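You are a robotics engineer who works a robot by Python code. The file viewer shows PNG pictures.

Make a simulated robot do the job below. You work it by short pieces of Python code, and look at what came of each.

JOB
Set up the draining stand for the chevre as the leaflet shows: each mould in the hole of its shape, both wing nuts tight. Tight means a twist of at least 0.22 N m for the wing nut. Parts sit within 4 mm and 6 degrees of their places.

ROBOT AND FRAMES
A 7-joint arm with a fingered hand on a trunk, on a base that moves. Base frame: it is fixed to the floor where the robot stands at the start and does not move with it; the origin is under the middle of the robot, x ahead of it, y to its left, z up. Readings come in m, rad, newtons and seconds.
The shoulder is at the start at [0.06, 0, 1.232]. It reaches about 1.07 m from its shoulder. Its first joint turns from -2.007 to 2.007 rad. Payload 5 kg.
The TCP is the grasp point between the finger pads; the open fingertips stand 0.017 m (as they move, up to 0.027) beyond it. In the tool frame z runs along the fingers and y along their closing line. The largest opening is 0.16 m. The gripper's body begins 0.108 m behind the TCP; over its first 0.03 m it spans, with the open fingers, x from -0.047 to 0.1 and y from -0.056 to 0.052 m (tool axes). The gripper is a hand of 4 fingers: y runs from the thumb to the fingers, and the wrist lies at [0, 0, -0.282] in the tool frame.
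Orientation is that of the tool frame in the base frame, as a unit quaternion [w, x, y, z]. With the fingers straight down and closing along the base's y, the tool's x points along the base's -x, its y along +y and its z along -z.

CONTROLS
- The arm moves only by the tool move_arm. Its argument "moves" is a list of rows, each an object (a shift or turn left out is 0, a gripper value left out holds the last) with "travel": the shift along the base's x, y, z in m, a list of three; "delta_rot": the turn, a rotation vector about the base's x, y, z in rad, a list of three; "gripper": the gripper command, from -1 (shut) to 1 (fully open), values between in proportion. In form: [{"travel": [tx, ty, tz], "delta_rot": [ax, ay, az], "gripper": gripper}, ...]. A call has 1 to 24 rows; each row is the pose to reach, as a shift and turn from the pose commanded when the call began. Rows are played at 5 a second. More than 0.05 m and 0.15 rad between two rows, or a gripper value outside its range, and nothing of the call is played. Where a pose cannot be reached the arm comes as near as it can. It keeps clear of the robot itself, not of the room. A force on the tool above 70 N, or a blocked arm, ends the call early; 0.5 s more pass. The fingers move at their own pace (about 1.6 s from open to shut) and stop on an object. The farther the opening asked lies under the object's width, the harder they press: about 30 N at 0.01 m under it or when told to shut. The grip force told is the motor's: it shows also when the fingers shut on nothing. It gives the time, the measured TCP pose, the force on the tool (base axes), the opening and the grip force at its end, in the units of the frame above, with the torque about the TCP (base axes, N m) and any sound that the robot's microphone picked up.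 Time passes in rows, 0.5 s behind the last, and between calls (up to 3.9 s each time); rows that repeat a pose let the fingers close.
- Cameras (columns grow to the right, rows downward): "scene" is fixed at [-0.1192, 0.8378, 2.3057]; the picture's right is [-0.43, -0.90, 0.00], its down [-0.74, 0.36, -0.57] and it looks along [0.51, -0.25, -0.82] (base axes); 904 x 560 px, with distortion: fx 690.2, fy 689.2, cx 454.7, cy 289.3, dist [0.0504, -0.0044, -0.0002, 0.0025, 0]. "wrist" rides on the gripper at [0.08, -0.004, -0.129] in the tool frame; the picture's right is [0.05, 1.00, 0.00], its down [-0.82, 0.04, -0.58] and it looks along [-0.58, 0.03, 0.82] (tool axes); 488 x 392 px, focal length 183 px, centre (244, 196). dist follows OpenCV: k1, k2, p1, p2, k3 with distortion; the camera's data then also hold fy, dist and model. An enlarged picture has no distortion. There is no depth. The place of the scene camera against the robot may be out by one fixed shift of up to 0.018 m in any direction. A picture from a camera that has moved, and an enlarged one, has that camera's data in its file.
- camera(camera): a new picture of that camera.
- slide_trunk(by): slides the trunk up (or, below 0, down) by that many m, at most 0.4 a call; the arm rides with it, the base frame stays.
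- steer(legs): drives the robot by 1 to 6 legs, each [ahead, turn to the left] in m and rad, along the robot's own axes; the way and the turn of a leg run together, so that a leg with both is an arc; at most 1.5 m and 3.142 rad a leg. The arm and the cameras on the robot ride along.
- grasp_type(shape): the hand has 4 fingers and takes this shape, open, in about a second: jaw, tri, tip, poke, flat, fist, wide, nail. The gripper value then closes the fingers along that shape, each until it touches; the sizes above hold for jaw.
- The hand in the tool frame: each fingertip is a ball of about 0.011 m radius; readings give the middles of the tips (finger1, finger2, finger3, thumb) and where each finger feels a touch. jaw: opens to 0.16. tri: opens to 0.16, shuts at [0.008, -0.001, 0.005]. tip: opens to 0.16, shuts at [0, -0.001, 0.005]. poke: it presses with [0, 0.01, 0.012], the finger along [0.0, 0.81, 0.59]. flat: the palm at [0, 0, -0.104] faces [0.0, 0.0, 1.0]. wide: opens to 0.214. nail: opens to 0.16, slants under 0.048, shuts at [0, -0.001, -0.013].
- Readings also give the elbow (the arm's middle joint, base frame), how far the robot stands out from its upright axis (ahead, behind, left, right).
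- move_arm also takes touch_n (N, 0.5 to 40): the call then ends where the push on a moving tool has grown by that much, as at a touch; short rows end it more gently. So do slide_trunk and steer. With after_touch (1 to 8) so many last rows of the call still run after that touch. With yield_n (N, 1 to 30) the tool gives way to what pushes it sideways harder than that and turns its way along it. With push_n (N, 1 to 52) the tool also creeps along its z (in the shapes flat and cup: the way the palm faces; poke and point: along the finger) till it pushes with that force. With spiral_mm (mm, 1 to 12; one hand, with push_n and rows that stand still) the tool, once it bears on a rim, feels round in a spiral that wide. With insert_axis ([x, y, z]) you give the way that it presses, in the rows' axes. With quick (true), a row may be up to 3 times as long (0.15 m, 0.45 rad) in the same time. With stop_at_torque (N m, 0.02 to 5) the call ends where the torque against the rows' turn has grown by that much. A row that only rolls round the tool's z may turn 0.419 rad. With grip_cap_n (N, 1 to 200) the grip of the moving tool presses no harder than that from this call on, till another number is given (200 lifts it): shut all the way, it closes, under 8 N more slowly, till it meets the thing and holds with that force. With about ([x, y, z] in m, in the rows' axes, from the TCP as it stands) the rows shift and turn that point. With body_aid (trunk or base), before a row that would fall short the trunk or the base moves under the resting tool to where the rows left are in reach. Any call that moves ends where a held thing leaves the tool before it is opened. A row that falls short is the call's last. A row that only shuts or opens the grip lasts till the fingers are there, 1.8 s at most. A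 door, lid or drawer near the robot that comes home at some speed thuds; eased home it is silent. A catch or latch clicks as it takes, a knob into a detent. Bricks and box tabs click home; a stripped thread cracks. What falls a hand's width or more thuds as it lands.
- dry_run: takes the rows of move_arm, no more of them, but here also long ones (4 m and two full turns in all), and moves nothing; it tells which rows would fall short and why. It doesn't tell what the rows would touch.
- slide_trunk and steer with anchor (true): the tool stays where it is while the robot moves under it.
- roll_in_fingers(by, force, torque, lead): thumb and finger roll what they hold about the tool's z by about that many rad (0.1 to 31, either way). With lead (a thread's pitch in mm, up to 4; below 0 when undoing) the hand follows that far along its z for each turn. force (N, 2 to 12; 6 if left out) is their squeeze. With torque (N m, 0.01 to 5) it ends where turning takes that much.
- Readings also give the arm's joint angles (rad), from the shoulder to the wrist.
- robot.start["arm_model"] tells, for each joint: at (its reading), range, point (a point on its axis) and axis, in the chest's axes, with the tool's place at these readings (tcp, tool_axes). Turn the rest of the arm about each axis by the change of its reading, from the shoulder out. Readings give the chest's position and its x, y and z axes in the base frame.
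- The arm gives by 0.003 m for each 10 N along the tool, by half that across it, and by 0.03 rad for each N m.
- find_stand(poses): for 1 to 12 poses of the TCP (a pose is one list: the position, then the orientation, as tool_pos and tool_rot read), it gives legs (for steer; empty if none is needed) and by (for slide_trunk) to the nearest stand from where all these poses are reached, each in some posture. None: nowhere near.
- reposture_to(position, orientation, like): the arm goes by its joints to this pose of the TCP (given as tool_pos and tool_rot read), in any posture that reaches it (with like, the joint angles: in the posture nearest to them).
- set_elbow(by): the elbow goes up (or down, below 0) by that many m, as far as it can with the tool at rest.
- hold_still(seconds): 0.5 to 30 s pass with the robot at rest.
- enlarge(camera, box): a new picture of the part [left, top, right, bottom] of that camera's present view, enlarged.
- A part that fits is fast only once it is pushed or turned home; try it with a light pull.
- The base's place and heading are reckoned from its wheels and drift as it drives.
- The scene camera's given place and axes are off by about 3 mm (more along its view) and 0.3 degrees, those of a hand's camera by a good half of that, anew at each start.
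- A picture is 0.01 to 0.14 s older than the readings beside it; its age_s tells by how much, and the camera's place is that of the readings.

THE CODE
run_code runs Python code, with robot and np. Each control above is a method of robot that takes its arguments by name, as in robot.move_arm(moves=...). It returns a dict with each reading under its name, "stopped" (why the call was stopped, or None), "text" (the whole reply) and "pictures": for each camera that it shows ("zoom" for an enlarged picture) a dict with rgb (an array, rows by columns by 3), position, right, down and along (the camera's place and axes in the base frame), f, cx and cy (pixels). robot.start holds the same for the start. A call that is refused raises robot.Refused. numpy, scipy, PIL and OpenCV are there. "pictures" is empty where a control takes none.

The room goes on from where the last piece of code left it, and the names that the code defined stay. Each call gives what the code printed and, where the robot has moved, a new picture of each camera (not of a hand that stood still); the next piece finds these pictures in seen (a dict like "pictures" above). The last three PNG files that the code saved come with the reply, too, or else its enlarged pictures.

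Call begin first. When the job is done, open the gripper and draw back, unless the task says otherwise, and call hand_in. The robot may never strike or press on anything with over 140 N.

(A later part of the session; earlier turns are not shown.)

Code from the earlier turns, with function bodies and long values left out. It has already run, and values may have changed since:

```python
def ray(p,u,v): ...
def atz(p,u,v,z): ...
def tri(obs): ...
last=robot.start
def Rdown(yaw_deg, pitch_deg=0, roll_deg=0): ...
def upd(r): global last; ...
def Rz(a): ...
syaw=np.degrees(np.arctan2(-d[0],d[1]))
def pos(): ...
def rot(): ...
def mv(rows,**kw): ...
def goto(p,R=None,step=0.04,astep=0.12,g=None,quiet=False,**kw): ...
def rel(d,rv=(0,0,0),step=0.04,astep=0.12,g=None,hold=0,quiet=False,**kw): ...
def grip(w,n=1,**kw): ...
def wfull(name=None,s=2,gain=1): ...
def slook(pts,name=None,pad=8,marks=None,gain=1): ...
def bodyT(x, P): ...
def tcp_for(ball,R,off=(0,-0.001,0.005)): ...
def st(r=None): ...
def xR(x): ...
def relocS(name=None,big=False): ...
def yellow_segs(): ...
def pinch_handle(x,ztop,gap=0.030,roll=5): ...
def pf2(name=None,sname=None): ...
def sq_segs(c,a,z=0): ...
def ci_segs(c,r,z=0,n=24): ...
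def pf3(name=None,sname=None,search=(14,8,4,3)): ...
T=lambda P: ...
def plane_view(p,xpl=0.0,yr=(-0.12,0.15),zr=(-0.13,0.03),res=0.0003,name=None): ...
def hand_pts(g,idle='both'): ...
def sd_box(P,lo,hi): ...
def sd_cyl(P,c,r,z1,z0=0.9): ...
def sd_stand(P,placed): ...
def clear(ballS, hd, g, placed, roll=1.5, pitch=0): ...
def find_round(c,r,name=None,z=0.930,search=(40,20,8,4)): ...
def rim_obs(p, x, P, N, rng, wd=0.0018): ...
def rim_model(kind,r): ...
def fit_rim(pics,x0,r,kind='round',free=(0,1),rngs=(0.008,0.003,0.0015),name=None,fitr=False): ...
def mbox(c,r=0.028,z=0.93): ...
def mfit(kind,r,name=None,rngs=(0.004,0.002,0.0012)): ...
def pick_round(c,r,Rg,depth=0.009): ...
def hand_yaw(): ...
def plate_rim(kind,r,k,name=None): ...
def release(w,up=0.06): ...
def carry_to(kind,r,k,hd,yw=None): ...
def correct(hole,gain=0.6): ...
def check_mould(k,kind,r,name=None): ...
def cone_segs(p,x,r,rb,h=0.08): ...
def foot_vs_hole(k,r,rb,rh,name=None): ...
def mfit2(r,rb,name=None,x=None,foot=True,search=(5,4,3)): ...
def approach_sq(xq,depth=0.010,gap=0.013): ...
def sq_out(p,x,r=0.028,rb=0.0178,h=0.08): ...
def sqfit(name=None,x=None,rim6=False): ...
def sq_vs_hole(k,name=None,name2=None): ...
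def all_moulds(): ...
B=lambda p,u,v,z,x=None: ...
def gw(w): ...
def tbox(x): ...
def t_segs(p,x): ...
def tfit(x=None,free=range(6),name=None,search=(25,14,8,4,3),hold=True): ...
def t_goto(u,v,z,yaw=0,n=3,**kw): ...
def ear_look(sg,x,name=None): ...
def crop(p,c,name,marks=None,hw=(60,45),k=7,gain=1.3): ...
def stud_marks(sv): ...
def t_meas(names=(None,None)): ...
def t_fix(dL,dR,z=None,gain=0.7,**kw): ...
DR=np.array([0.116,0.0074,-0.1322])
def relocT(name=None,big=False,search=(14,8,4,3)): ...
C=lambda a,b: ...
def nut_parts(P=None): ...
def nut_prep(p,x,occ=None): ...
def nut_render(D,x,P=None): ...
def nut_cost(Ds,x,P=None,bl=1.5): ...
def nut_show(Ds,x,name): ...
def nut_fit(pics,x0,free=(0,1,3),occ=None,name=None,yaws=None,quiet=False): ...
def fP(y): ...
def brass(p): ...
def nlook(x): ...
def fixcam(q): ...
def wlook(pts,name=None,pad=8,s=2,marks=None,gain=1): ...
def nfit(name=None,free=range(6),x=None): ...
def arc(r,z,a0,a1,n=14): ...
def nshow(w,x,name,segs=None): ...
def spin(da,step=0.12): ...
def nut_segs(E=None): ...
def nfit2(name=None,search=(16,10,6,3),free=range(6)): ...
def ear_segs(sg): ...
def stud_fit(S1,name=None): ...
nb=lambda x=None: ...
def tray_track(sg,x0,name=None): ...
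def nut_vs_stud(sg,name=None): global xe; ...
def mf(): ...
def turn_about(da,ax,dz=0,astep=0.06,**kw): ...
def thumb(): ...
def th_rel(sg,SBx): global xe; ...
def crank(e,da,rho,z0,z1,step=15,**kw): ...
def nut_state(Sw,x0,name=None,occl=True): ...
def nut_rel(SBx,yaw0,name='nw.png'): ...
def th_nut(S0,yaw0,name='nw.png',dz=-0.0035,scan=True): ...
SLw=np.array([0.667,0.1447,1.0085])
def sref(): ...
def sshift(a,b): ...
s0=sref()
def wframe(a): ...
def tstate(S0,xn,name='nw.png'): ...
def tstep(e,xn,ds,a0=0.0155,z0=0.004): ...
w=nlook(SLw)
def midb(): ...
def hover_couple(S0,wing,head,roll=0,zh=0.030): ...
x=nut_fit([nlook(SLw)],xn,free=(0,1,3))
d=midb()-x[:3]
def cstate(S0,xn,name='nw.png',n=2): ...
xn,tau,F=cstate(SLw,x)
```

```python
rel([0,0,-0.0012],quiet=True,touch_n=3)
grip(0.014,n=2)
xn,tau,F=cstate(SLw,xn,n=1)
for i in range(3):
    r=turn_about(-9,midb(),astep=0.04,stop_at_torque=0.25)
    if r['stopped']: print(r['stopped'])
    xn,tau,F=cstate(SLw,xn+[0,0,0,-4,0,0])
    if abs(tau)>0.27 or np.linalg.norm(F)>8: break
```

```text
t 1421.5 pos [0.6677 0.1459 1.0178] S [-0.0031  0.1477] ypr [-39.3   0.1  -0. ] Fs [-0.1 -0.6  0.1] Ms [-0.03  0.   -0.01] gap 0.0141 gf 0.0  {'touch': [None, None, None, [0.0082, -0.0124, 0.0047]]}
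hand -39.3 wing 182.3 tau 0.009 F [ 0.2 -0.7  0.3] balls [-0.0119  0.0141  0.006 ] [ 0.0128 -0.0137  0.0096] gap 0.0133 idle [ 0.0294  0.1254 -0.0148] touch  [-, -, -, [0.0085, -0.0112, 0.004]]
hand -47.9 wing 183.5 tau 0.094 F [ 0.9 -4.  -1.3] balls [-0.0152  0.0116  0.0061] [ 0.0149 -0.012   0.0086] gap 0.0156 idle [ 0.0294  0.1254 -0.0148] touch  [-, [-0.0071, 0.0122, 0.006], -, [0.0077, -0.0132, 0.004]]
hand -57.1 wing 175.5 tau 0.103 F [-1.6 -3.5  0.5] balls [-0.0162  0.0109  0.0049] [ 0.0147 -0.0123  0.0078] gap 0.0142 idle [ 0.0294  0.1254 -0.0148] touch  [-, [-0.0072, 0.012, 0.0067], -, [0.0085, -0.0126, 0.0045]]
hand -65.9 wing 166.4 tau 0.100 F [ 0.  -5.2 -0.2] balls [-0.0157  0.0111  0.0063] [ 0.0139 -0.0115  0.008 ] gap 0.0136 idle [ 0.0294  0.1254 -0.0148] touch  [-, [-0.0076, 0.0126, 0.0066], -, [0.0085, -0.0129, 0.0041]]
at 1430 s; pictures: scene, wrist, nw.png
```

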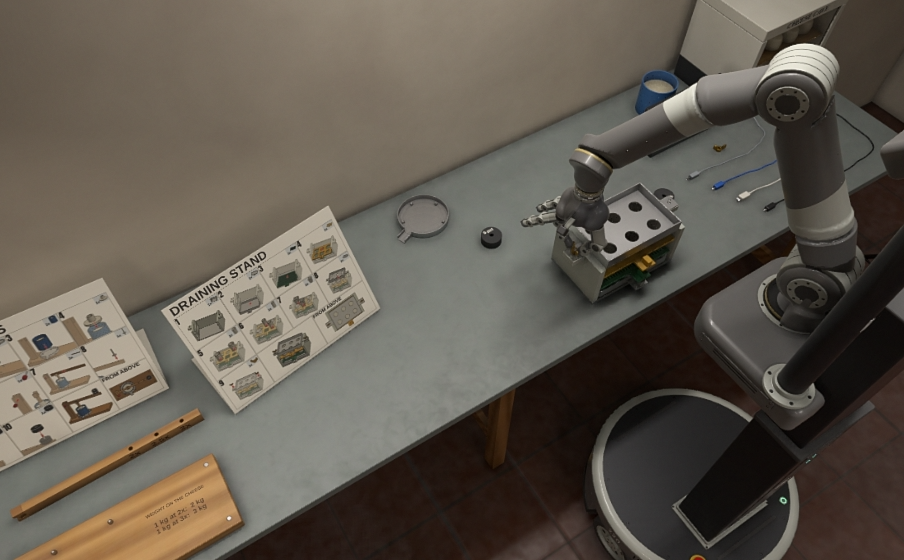

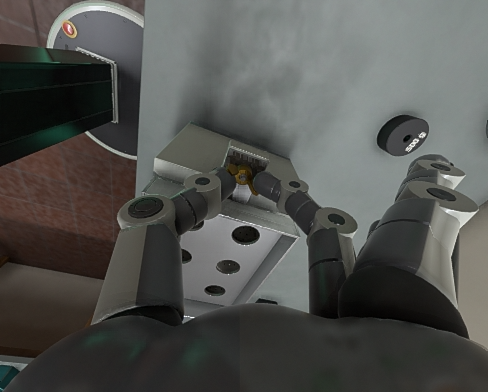

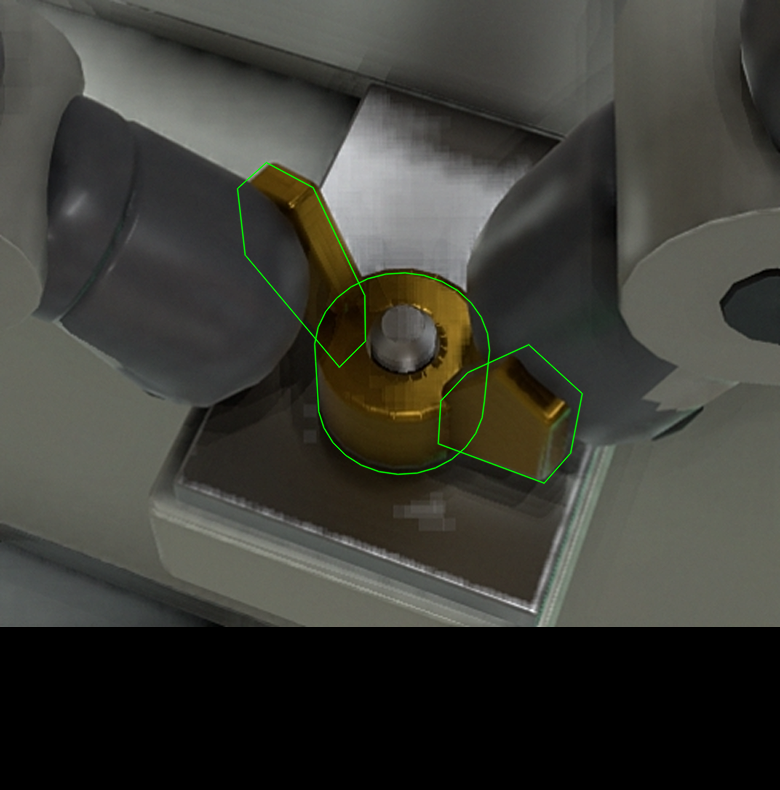

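```python
def ctwist(S0,xn,F,da,tq=0.3,n=2):
    sh=np.clip(np.r_[F[:2],0]*0.00018,-0.001,0.001)
    n_=int(np.ceil(abs(np.radians(da))/0.04));rows=[{'travel':sh*min(1,2*i/n_),'delta_rot':[0,0,np.radians(da)*i/n_]} for i in range(1,n_+1)]
    a=midb()-pos();a[2]=0
    r=mv(rows,about=a,stop_at_torque=tq)
    extra=[l for l in r['text'].split('\n') if any(k in l for k in('sound','heard','crack','stop'))]
    if extra: print(extra)
    print('   at end: Mz %.2f'%r['moment'][2],end=' ')
    return cstate(S0,xn+[0,0,0,da*0.9,0,0],n=n)
for i in range(4):
    xn,tau,F=ctwist(SLw,xn,F,-12,tq=0.2)
    if abs(tau)>0.27 or np.linalg.norm(F)>8 or hand_yaw()<-112: break
```

```text
at end: Mz 0.20 hand -78.0 wing 153.0 tau 0.148 F [-0.6 -4.8 -1.5] balls [-0.0144  0.0116  0.0064] [ 0.0144 -0.0121  0.0087] gap 0.0136 idle [ 0.0294  0.1254 -0.0148] touch  [-, [-0.0064, 0.0122, 0.0073], -, [0.0091, -0.0139, 0.0044]]
   at end: Mz 0.24 hand -89.9 wing 138.9 tau 0.198 F [-0.1 -3.2 -0.1] balls [-0.0144  0.0112  0.0073] [ 0.0135 -0.0143  0.009 ] gap 0.0135 idle [ 0.0294  0.1254 -0.0148] touch  [-, [-0.007, 0.0128, 0.0059], -, [0.0076, -0.0134, 0.004]]
   at end: Mz 0.25 hand -101.7 wing 127.6 tau 0.153 F [-2.5 -0.1 -0.1] balls [-0.0158  0.0098  0.0055] [ 0.0112 -0.0148  0.0078] gap 0.0136 idle [ 0.0294  0.1254 -0.0148] touch  [-, [-0.0066, 0.0121, 0.0051], -, [0.0082, -0.014, 0.004]]
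['stopped in row 4: the torque grew by the amount asked; the commanded pose is now the measured one']
   at end: Mz 0.29 hand -106.8 wing 125.9 tau 0.277 F [-1.4 -0.4 -0.5] balls [-0.0163  0.0101  0.0063] [ 0.0127 -0.0144  0.0071] gap 0.0149 idle [ 0.0294  0.1254 -0.0148] touch  [-, [-0.0073, 0.0124, 0.0062], -, [0.0084, -0.0142, 0.0046]]
at 1442 s; pictures: scene, wrist, nw.png
```

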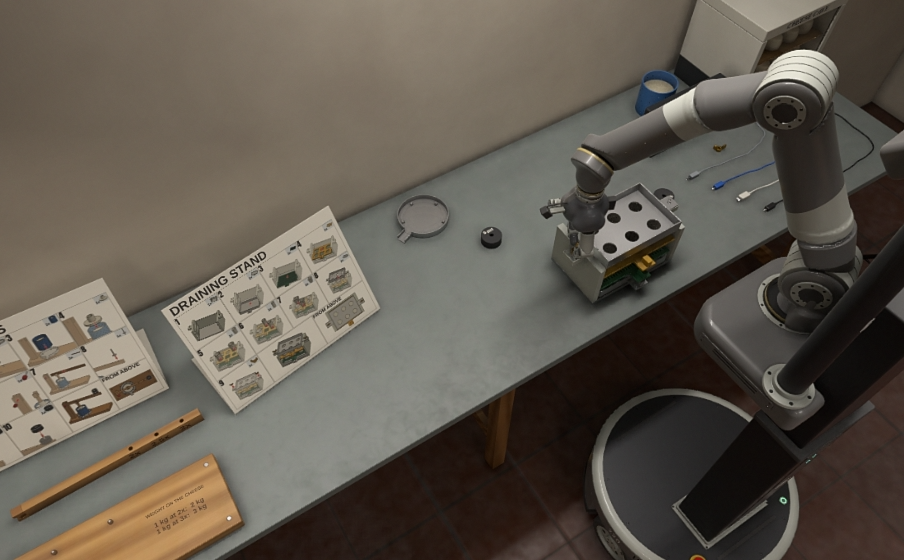

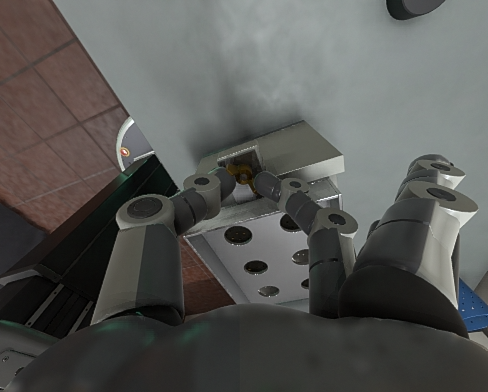

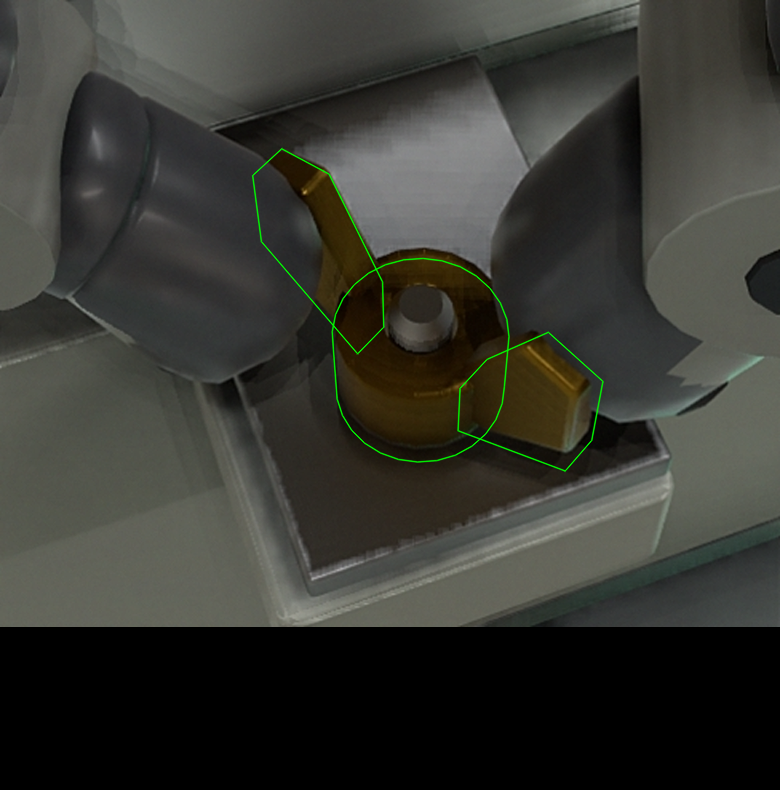

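```python
for i in range(2):
    xn,tau,F=ctwist(SLw,xn,F,-7,tq=0.2,n=3)
    print(sshift(s0,sref()))
    if abs(tau)>0.4 or np.linalg.norm(F)>8: break
```

```text
['stopped in row 4: the torque grew by the amount asked; the commanded pose is now the measured one']
   at end: Mz 0.16 hand -111.3 wing 122.2 tau 0.203 F [-0.2 -0.8  0. ] balls [-0.0164  0.0103  0.0062] [ 0.0131 -0.0136  0.0073] gap 0.0131 idle [ 0.0294  0.1254 -0.0148] touch  [-, [-0.0081, 0.0117, 0.0065], -, [0.0078, -0.0134, 0.0039]]
[(1.2, 1.2), (0.0, 0.0), None]
   at end: Mz 0.25 hand -118.4 wing 117.4 tau 0.252 F [0.9 1.9 0.3] balls [-0.017   0.0097  0.0059] [ 0.0134 -0.013   0.007 ] gap 0.0144 idle [ 0.0294  0.1254 -0.0148] touch  [-, [-0.0063, 0.0125, 0.0057], -, [0.0084, -0.0133, 0.0033]]
[(1.2, 1.2), (0.0, 0.0), None]
at 1449 s; pictures: scene, wrist, nw.png
```

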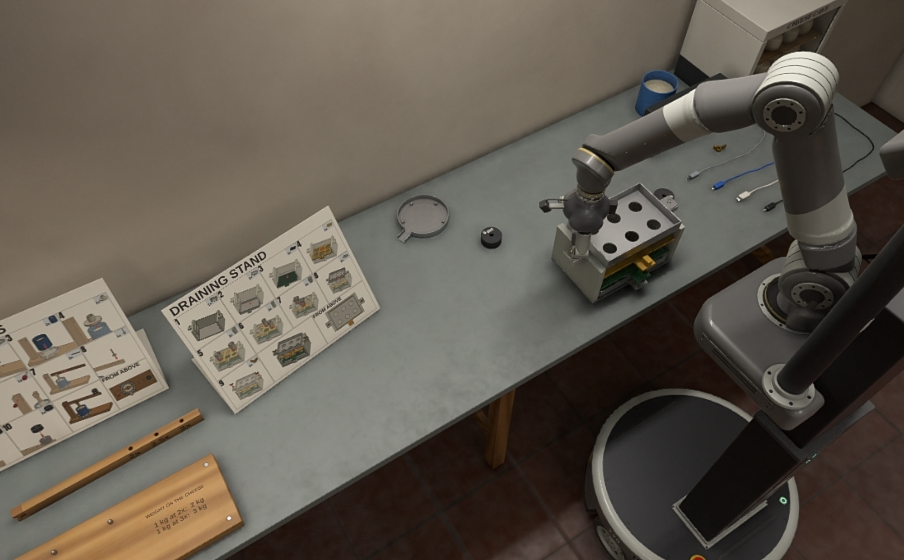

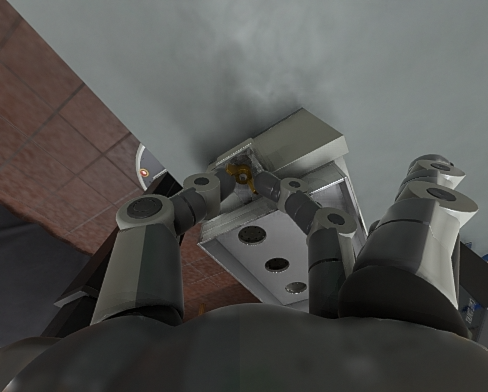

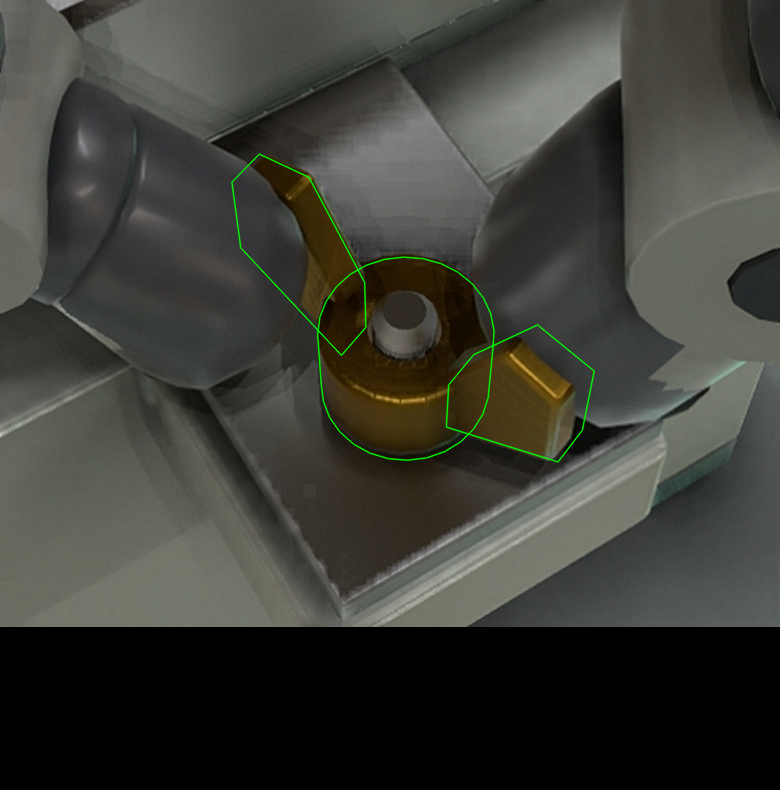

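```python
turn_about(7,midb(),astep=0.04)
ax=Rz(hand_yaw()).apply([1,0,0]);a=midb()-pos()
rows=[{'travel':[0,0,0.001*i/6],'delta_rot':Rz(DR[2]*0).apply(ax)*np.radians(12)*i/6} for i in range(1,7)]
r=mv(rows,about=a,touch_n=4);st()
xn,tau,F=cstate(SLw,xn,n=1)
```

```text
t 1451.5 pos [0.6661 0.1429 1.0187] S [-0.0051  0.1449] ypr [-111.2    0.3   11.9] Fs [-0.6 -0.3  0.7] Ms [0.   0.02 0.05] gap 0.0119 gf 0.1  {'touch': [None, [-0.0068, 0.0107, 0.0057], None, [0.0062, -0.0119, 0.0077]]}
hand -111.2 wing 116.8 tau 0.040 F [-0.3 -0.1  0.6] balls [-0.0142  0.0114  0.0122] [ 0.0128 -0.0126  0.0061] gap 0.0135 idle [ 0.0294  0.1254 -0.0148] touch  [-, [-0.007, 0.0114, 0.0045], -, [0.0059, -0.0121, 0.0086]]
at 1452 s; pictures: scene, wrist, nw.png
```

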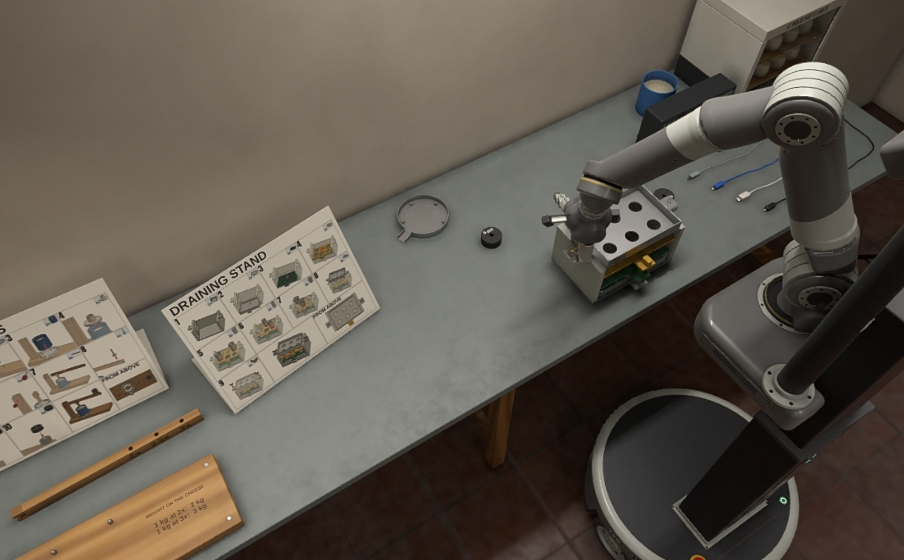

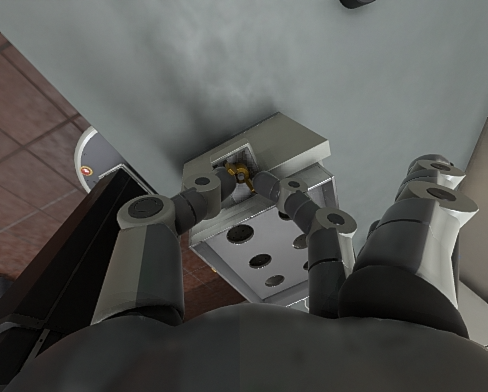

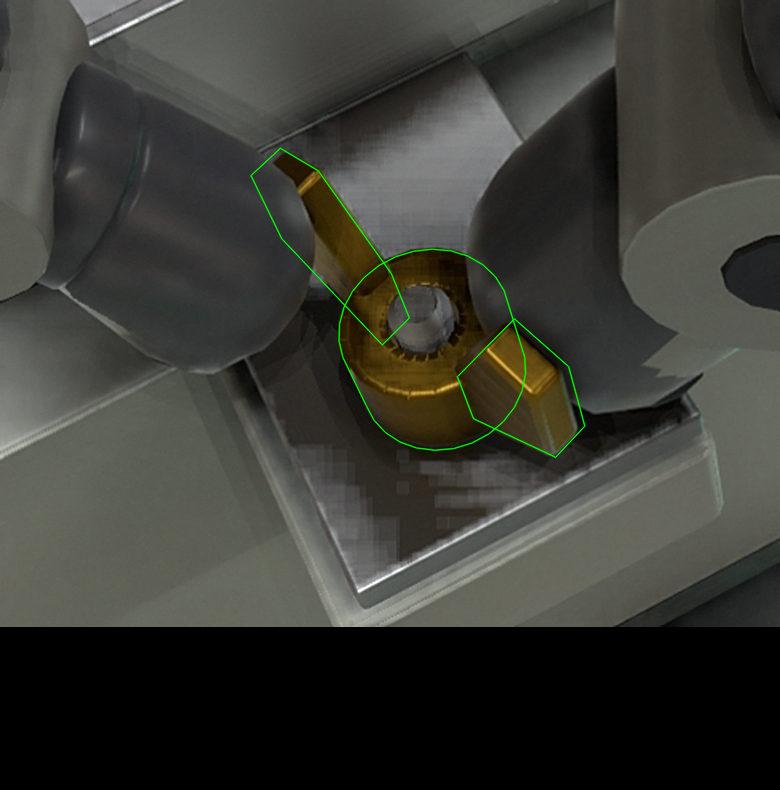

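```python
rel([0,0,-0.0015],quiet=True,touch_n=4)
for i in range(4):
    xn,tau,F=ctwist(SLw,xn,F,-14 if i==0 else -11,tq=float(np.clip(0.55-abs(tau),0.15,0.5)),n=2)
    if abs(tau)>0.36 or np.linalg.norm(F)>8: break
print(sshift(s0,sref()))
```

```text
at end: Mz 0.29 hand -124.6 wing 113.1 tau 0.295 F [-0.5 -0.3  3.2] balls [-0.0182  0.0094  0.0097] [ 0.0145 -0.0113  0.004 ] gap 0.0123 idle [ 0.0294  0.1254 -0.0148] touch  [-, [-0.0062, 0.0143, 0.0062], -, [0.0069, -0.0159, 0.0077]]
['stopped in row 4: the torque grew by the amount asked; the commanded pose is now the measured one']
   at end: Mz 0.29 hand -128.5 wing 107.5 tau 0.225 F [ 0.1 -0.6  0.2] balls [-0.017   0.009   0.0109] [ 0.0144 -0.0117  0.0041] gap 0.014 idle [ 0.0294  0.1254 -0.0148] touch  [-, [-0.0065, 0.0125, 0.0058], -, [0.0083, -0.0145, 0.006]]
   at end: Mz 0.34 hand -139.4 wing 96.1 tau 0.241 F [1.6 1.7 1.5] balls [-0.0168  0.009   0.0104] [ 0.0144 -0.0115  0.0044] gap 0.0146 idle [ 0.0294  0.1254 -0.0148] touch  [-, [-0.0055, 0.0136, 0.0057], -, [0.0078, -0.0134, 0.006]]
   at end: Mz 0.34 hand -150.3 wing 84.7 tau 0.252 F [-2.8  0.6  0.2] balls [-0.0158  0.0101  0.0104] [ 0.0146 -0.0113  0.0046] gap 0.0137 idle [ 0.0294  0.1254 -0.0148] touch  [-, [-0.0064, 0.0122, 0.0051], -, [0.0076, -0.0137, 0.0061]]
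[(1.2, 0.8), (0.0, 0.0), None]
at 1464 s; pictures: scene, wrist, nw.png
```

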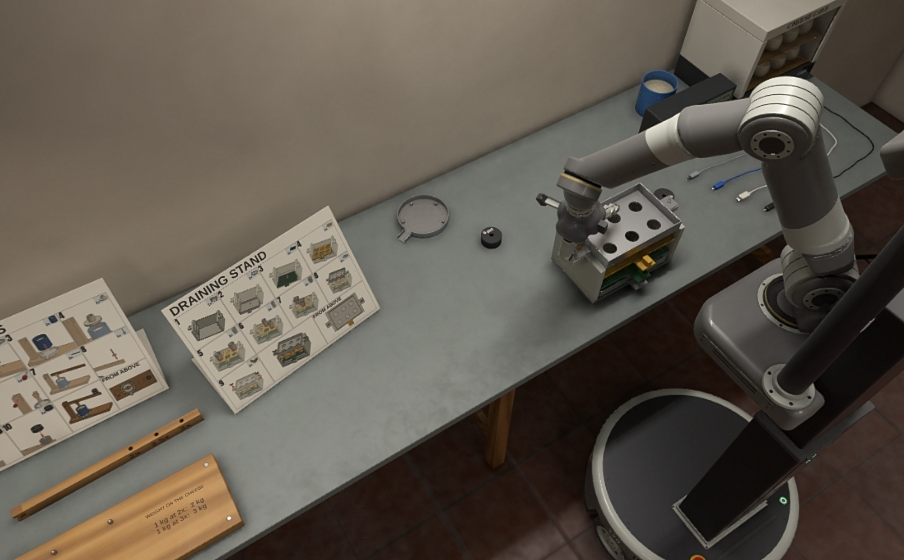

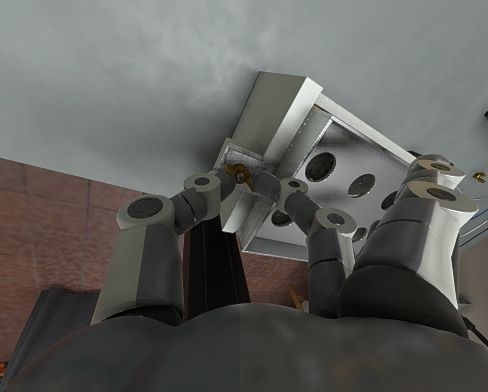

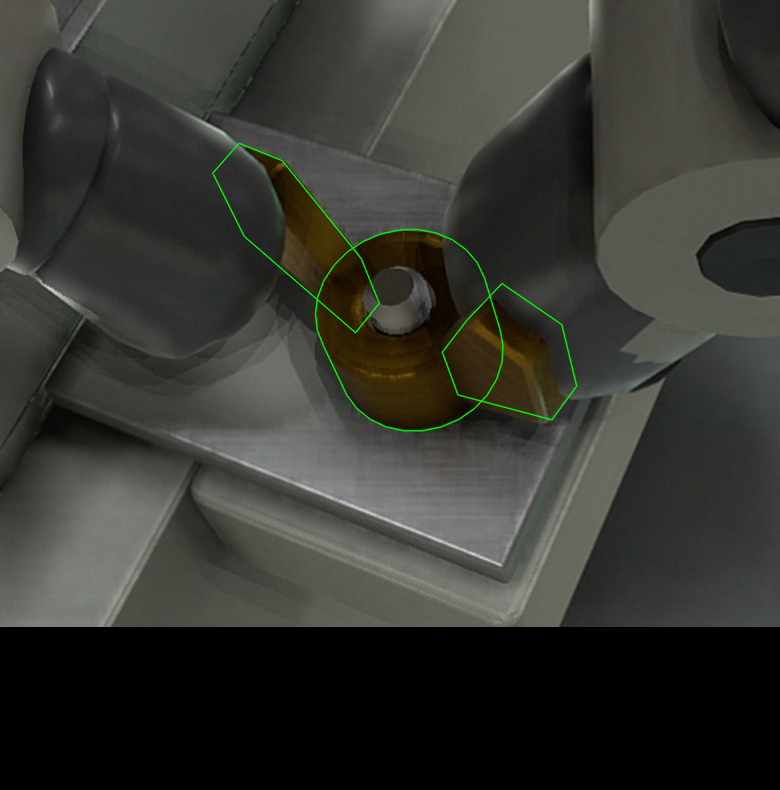

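```python
for i in range(2):
    xn,tau,F=ctwist(SLw,xn,F,-9,tq=float(np.clip(0.55-abs(tau),0.15,0.5)),n=2)
    if abs(tau)>0.36 or np.linalg.norm(F)>8: break
print(sshift(s0,sref()))
print(last['text'])
```

```text
['stopped in row 4: the torque grew by the amount asked; the commanded pose is now the measured one']
   at end: Mz 0.41 hand -155.3 wing 82.0 tau 0.445 F [-0.5 -0.2  0.4] balls [-0.0172  0.0085  0.0094] [ 0.0153 -0.0113  0.004 ] gap 0.0143 idle [ 0.0294  0.1254 -0.0148] touch  [-, [-0.0053, 0.0162, 0.0059], -, [0.008, -0.0136, 0.0049]]
[(1.2, 0.8), (0.0, 0.0), None]
t: 1467.6
tool_pos: [0.5475, 0.1382, 1.0173]
tool_rot: [0.102, 0.971, 0.214, 0.021]
force: [-0.5, -0.7, -0.5]
mean force: [-0.41, -0.01, 0.28]
moment: [-0.03, 0.06, 0.45]
finger_gap: 0.0143
grasp_force: 0.2
shape: tip
fingertips: [[0.0294, 0.1254, -0.0148], [-0.0009, 0.0179, 0.0068], [-0.0297, 0.1245, -0.0155], [0.0, -0.0204, 0.0042]]
touch: [-, [-0.0053, 0.0162, 0.0059], -, [0.008, -0.0136, 0.0049]]
joint angles: [-0.867, 0.442, -0.321, 2.033, -0.325, 0.869, 1.676]
elbow: [0.2855, 0.0397, 1.5703]
trunk travel left (down, up): [-0.846, 0.144]
robot x, y, heading: [0.1054, -0.123, 0.118]
stands out: [0.565, 0.302, 0.345, 0.345]
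chest position: [0.1054, -0.1255, 1.237]
chest axes: [[0.9927, 0.1207, 0.0], [-0.1207, 0.9927, -0.0001], [0.0, 0.0001, 1.0]]
at 1468 s; pictures: scene, wrist, nw.png
```

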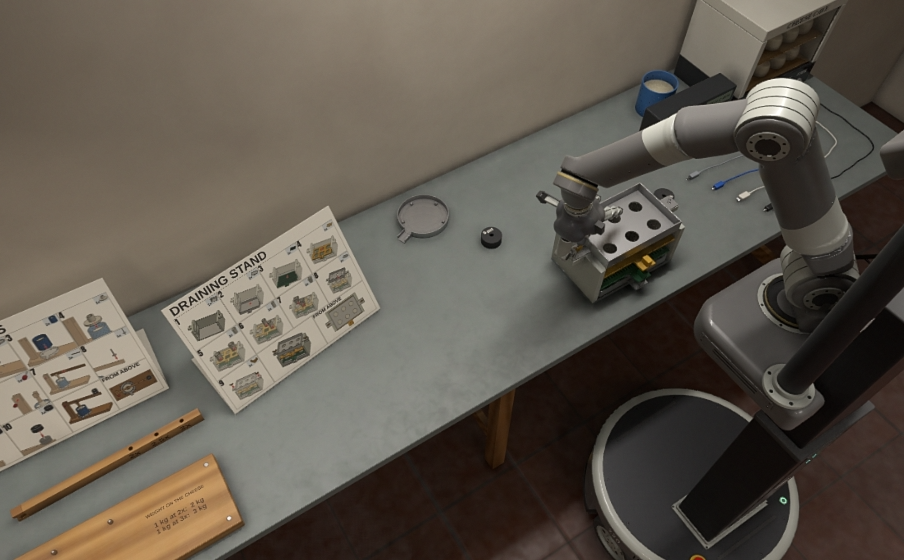

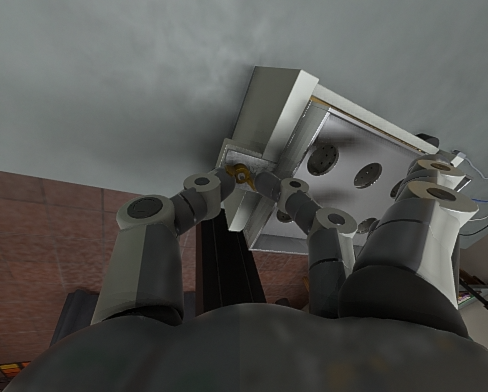

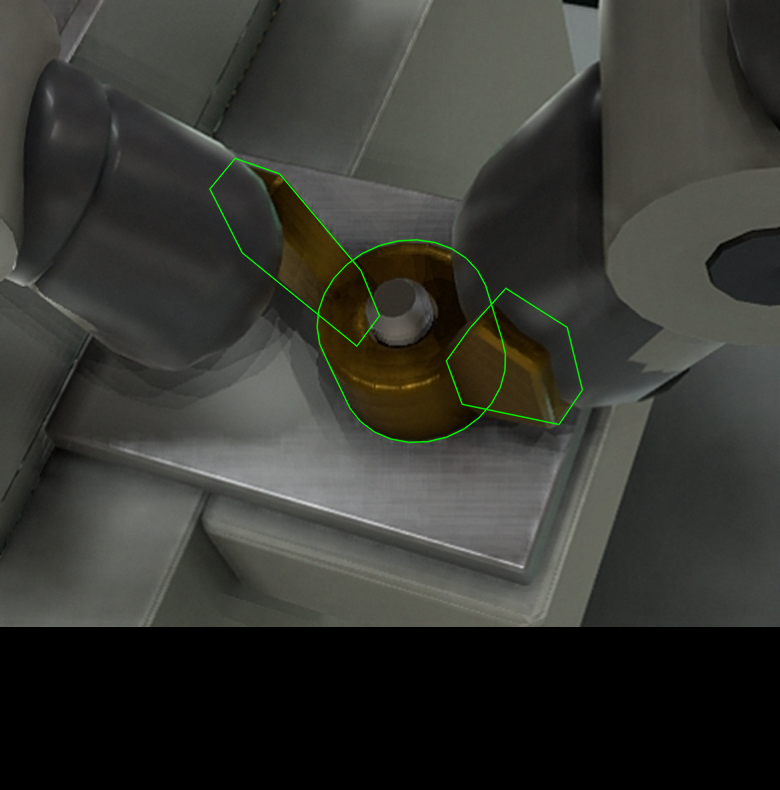

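```python
turn_about(12,midb(),astep=0.04,stop_at_torque=0.6);print(mf())
grip(0.020,n=2);print(mf())
rel([0,0,0.03],step=0.004,touch_n=4)
rel([0,0,0.06])
goto(pos(),Rdown(hand_yaw()))
xL=nut_fit([nlook(SLw)],xn,free=(0,1,3),name='nw.png')
```

```text
(array([-0.0868, -0.5035, -0.88  ]), array([0.0133, 0.0287, 0.01  ]))
t 1470.7 pos [0.6657 0.1441 1.0191] S [-0.0053  0.1462] ypr [-144.1    0.1   12. ] Fs [-0.2 -0.  -0.3] Ms [-0.   -0.01  0.01] gap 0.0212 gf 0.1  
(array([-0.2319, -0.0041,  0.24  ]), array([ 0.0188, -0.0122, -0.01  ]))
t 1473.3 pos [0.6645 0.1439 1.048 ] S [-0.0066  0.1461] ypr [-144.1    0.1   12. ] Fs [ 0.5 -0.5  0.3] Ms [ 0.01 -0.01  0.01] gap 0.0208 gf 0.1  
t 1474.1 pos [0.6608 0.1416 1.11  ] S [-0.0105  0.1442] ypr [-144.1    0.1   11.9] Fs [-0.2 -0.8  0. ] Ms [-0.01  0.   -0.02] gap 0.021 gf 0.1  
t 1474.8 pos [0.6628 0.1439 1.1086] S [-0.0082  0.1463] ypr [-144.    -0.1    0.3] Fs [-0.1  0.2  0.1] Ms [0.06 0.02 0.01] gap 0.021 gf 0.2  
nut [ 0.6654  0.1443  1.005  79.0329  0.      0.    ] cost/area 0.123
at 1475 s; pictures: scene, wrist, nw.png
```

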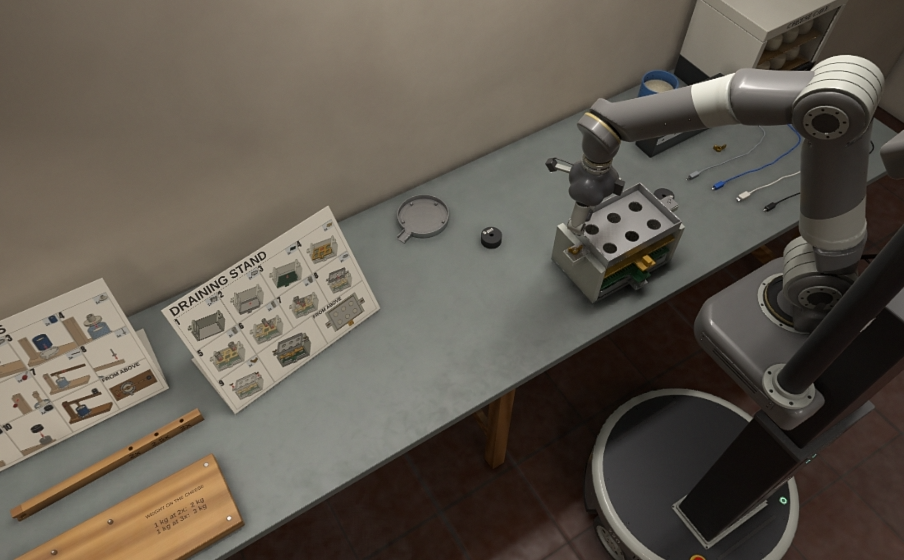

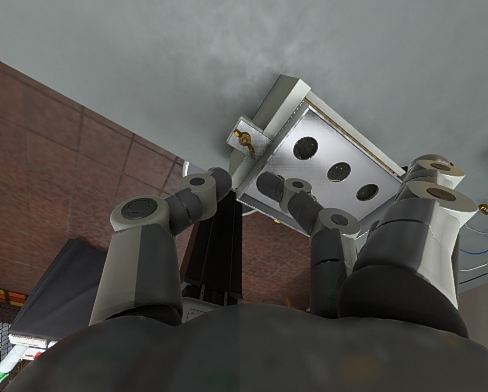

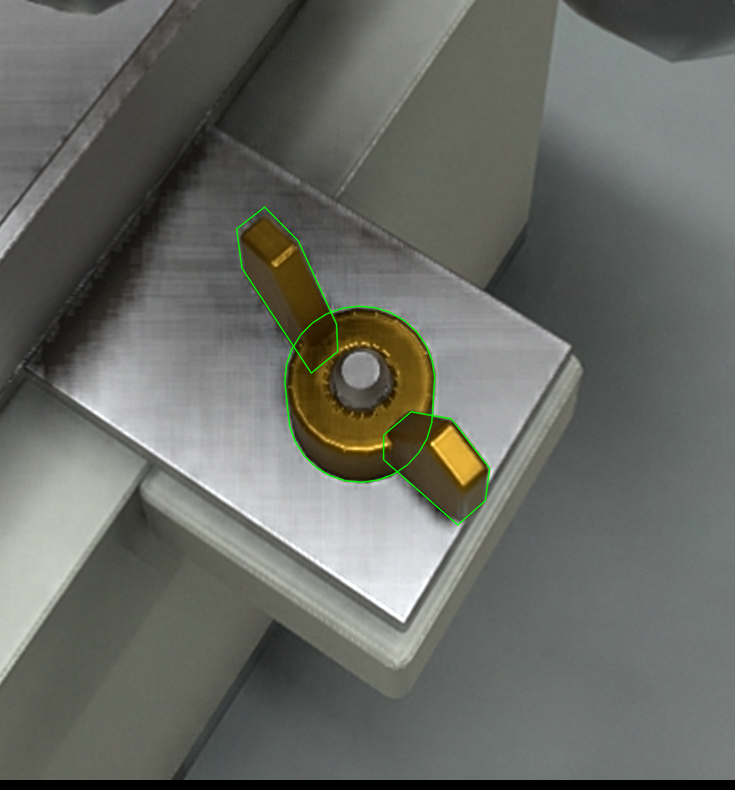

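```python
goto([0.70,-0.10,1.13],Rdown(-110));goto([0.82,-0.47,1.10],Rdown(-100))
N2=np.array([0.894,-0.505,0.8595])
w=nlook(N2);s=slook([N2],pad=1)
x2=nut_fit([w,s],np.r_[N2,0,0,0],free=(0,1,3),name='n2.png',yaws=np.arange(0,180,10))
wfull('wf.png')
slook([N2+[0.1,0.2,0.1],N2+[-0.2,-0.15,0]],name='s2.png');print(last['text'])
```

```text
t 1476.6 pos [ 0.6989 -0.0983  1.1294] S [ 0.0011 -0.0985] ypr [-109.6    0.2   -0. ] Fs [-0.7 -0.1  0.5] Ms [-0.01 -0.01  0.  ] gap 0.021 gf 0.1  
t 1479.1 pos [ 0.8232 -0.469   1.0987] S [ 0.0841 -0.4806] ypr [-100.3    0.1   -0.3] Fs [-0.1  0.9  0.9] Ms [-0.05 -0.06  0.02] gap 0.021 gf 0.1  
nut [ 0.8924 -0.5022  0.8595 70.849   0.      0.    ] cost/area 0.058
t: 1479.1
tool_pos: [0.7083, -0.4748, 1.0987]
tool_rot: [-0.003, 0.767, 0.642, -0.001]
force: [-0.2, 0.9, 0.9]
moment: [-0.04, -0.06, 0.02]
finger_gap: 0.021
grasp_force: 0.1
shape: tip
fingertips: [[0.0294, 0.1254, -0.0148], [0.0002, 0.0192, 0.006], [-0.0297, 0.1245, -0.0155], [-0.0003, -0.0239, 0.0041]]
joint angles: [0.431, 0.737, -0.445, 1.304, -0.077, 1.393, -0.997]
elbow: [0.4344, -0.2216, 1.4985]
joints allow a turn about the tool's z of: [5.236, -2.269]
trunk travel left (down, up): [-0.846, 0.144]
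robot x, y, heading: [0.1054, -0.123, 0.118]
stands out: [0.701, 0.302, 0.345, 0.501]
chest position: [0.1053, -0.1254, 1.237]
chest axes: [[0.9927, 0.1207, 0.0001], [-0.1207, 0.9927, -0.0003], [-0.0001, 0.0003, 1.0]]
at 1479 s; pictures: scene, wrist, n2.png, wf.png, s2.png
```

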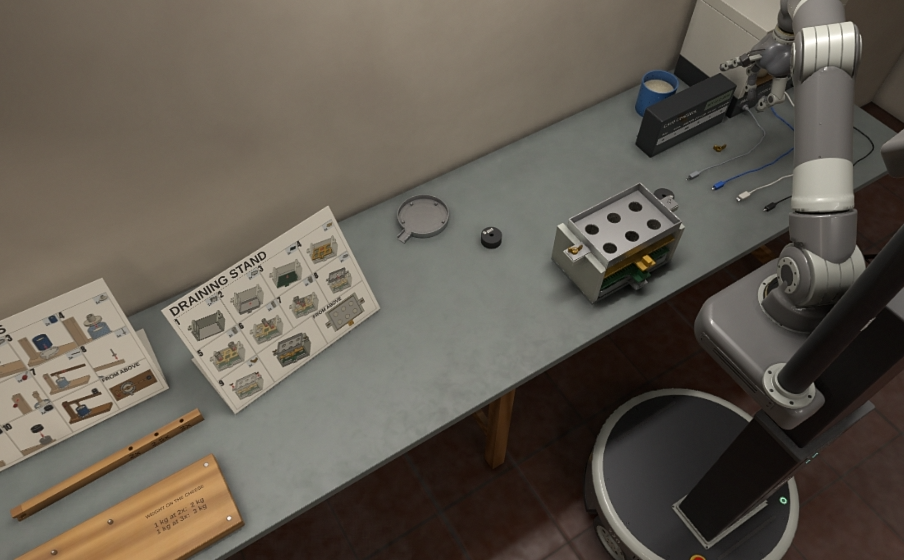

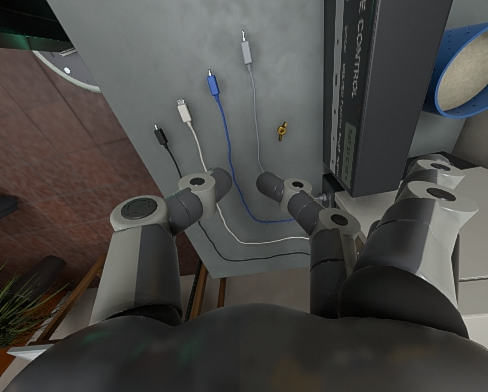

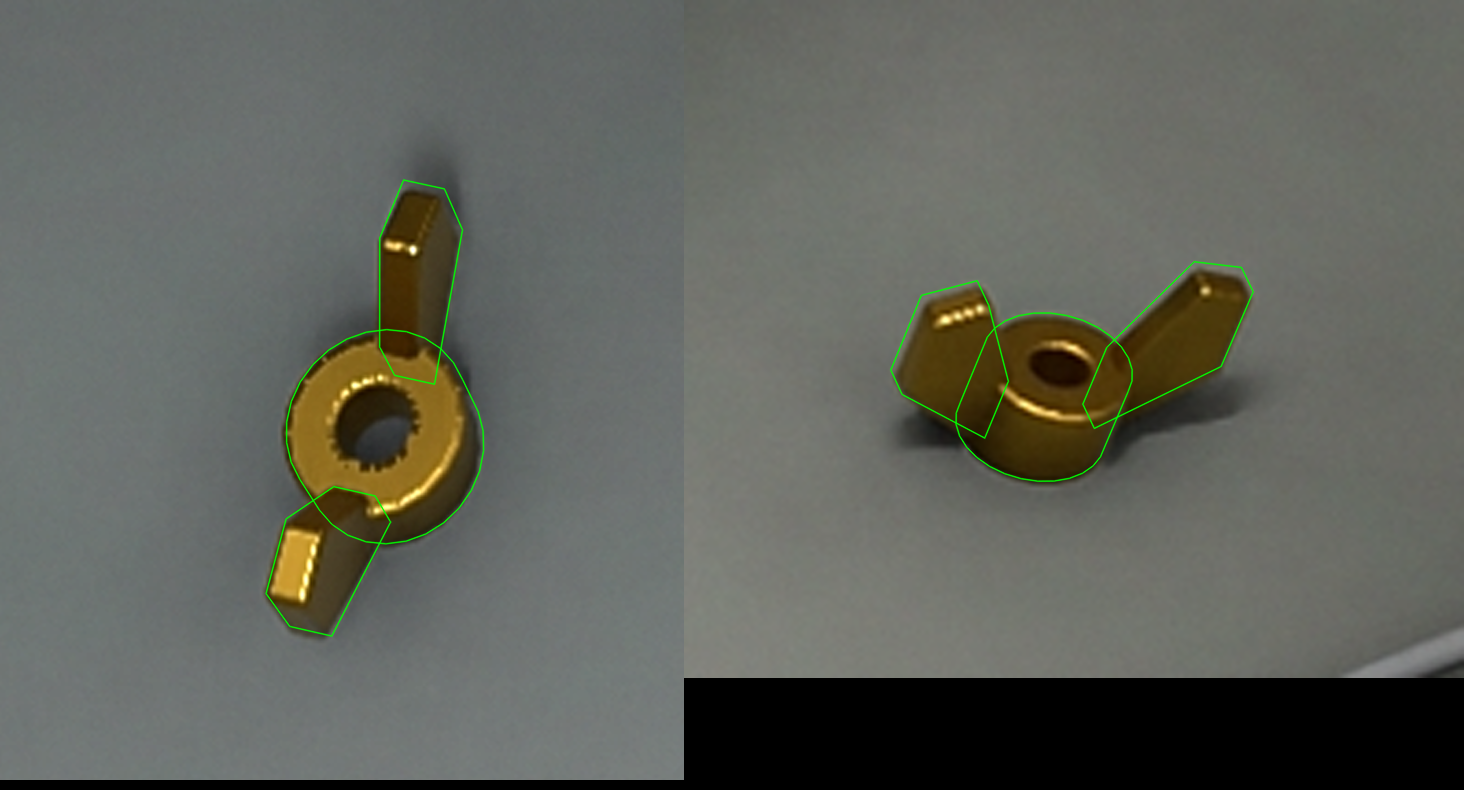

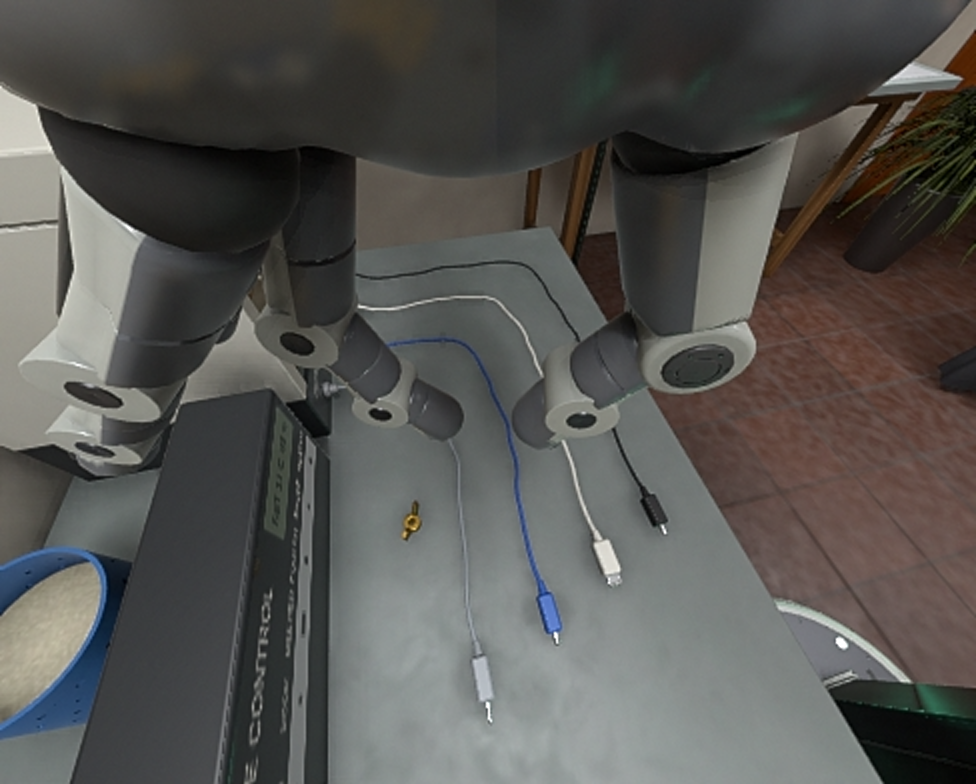

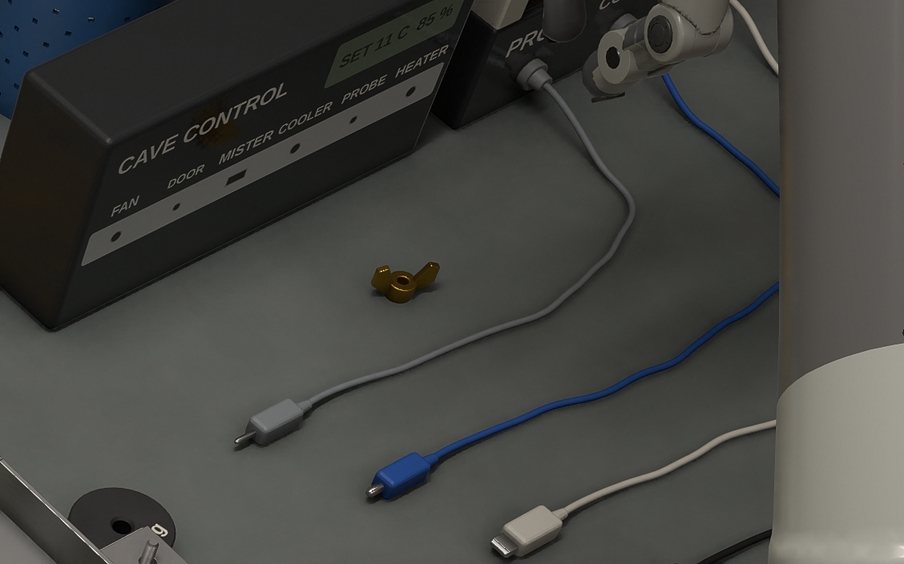

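```python
import inspect
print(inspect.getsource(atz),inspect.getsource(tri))
wf=wfull();s2=slook([N2+[0.1,0.2,0.1],N2+[-0.2,-0.15,0]])
for uv in [(329,780),(329,600),(329,445)]: print('wrist bottom',atz(wf,*uv,0.85) if True else None)
for uv in [(52,329),(415,155)]: print('scene bottom',atz(s2,*uv,0.85))
for z in(0.98,0.99): print('top front',atz(s2,108,140,z),atz(wf,272,392,z),atz(wf,208,780,z))
for uv in [(467,600),(462,500),(457,450)]: print('grey cable',atz(wf,*uv,0.852))
```

```text
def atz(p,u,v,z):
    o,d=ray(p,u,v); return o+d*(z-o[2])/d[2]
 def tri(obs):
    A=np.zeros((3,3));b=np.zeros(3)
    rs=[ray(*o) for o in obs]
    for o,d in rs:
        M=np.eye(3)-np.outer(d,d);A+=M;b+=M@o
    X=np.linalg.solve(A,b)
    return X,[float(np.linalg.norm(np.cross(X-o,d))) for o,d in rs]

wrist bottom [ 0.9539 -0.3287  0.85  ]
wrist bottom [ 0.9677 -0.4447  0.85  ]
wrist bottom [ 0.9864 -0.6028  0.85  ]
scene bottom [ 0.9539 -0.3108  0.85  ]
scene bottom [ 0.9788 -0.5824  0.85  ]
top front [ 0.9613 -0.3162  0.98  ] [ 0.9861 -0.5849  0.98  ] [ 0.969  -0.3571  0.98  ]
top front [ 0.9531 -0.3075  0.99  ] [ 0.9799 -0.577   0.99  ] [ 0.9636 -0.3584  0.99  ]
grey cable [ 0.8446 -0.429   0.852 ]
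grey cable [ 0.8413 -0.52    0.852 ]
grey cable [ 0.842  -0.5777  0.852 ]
at 1479 s; pictures: 1964_zoom.png
```

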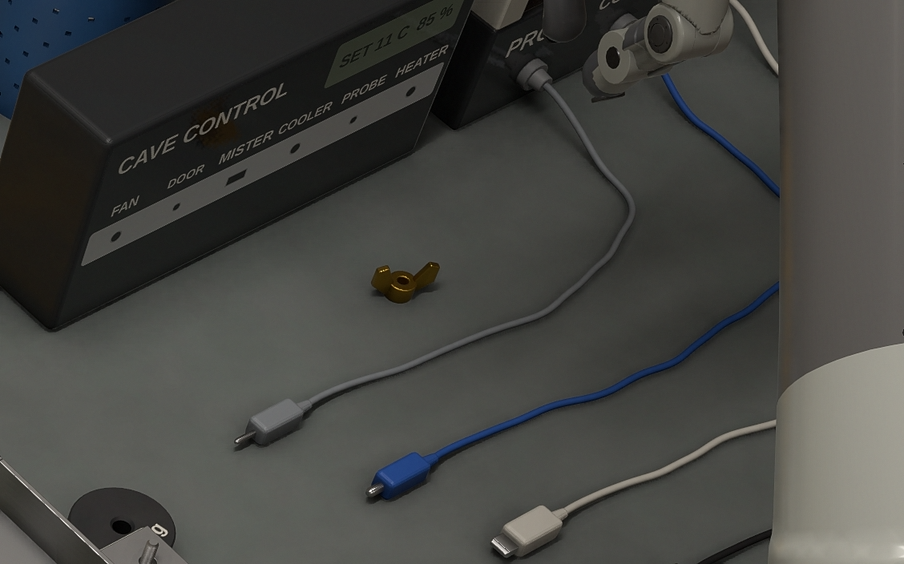

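```python
# thumb outline from the wrist picture, in tool axes
def tool_pt(p,u,v,x):
    o,d=ray(p,u,v);o=rot().inv().apply(o-pos());d=rot().inv().apply(d);return o+d*(x-o[0])/d[0]
for nm,uv,x in [('PIP cap',(697,365),0.014),('PIP outer',(756,345),0.013),('prox outer top',(793,145),0.008),('DIP cap',(581,420),0.012)]: print(nm,tool_pt(wf,*uv,x))
```

```text
PIP cap [ 0.014  -0.0576 -0.0531]
PIP outer [ 0.013  -0.0691 -0.0605]
prox outer top [ 0.008  -0.0521 -0.1031]
DIP cap [ 0.012  -0.0339 -0.019 ]
at 1479 s; pictures: none, as the robot has not moved
```

```python
spin(-193);grip(0.014,n=2);print(last['joint angles'])
x2[3]=250.85
PW=np.array([-0.0138,0,0.0065])
def nut_target(x,dz=0,dyaw=-3):
    R_=Rdown(x[3]-180+dyaw,0,2.3);b=bodyT(x,PW)+[0,0,dz];return tcp_for(b,R_),R_
p,R_=nut_target(x2,0.16)
goto(p+[-0.012,0,0],R_,step=0.03)
w=nlook(x2);x2=nut_fit([w],x2,free=(0,1,3),name='n2.png');wf=wfull('wf.png')
```

```text
t 1486.8 pos [ 0.8236 -0.4709  1.0998] S [ 0.0843 -0.4825] ypr [66.7 -0.2 -0.3] Fs [ 0.1 -0.1  0.1] Ms [-0.02  0.    0.  ] gap 0.0139 gf 0.2  
[0.056, 1.08, -1.285, 1.318, 0.494, 1.74, 1.866]
t 1488.1 pos [ 0.8827 -0.4907  1.0312] S [ 0.1408 -0.5086] ypr [68.  -0.4  2.6] Fs [-0.4 -0.2  0.4] Ms [-0.01 -0.06 -0.04] gap 0.0139 gf 0.0  
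nut [  0.8922  -0.5004   0.8595 250.4468   0.       0.    ] cost/area 0.046
at 1488 s; pictures: scene, wrist, n2.png, wf.png
```

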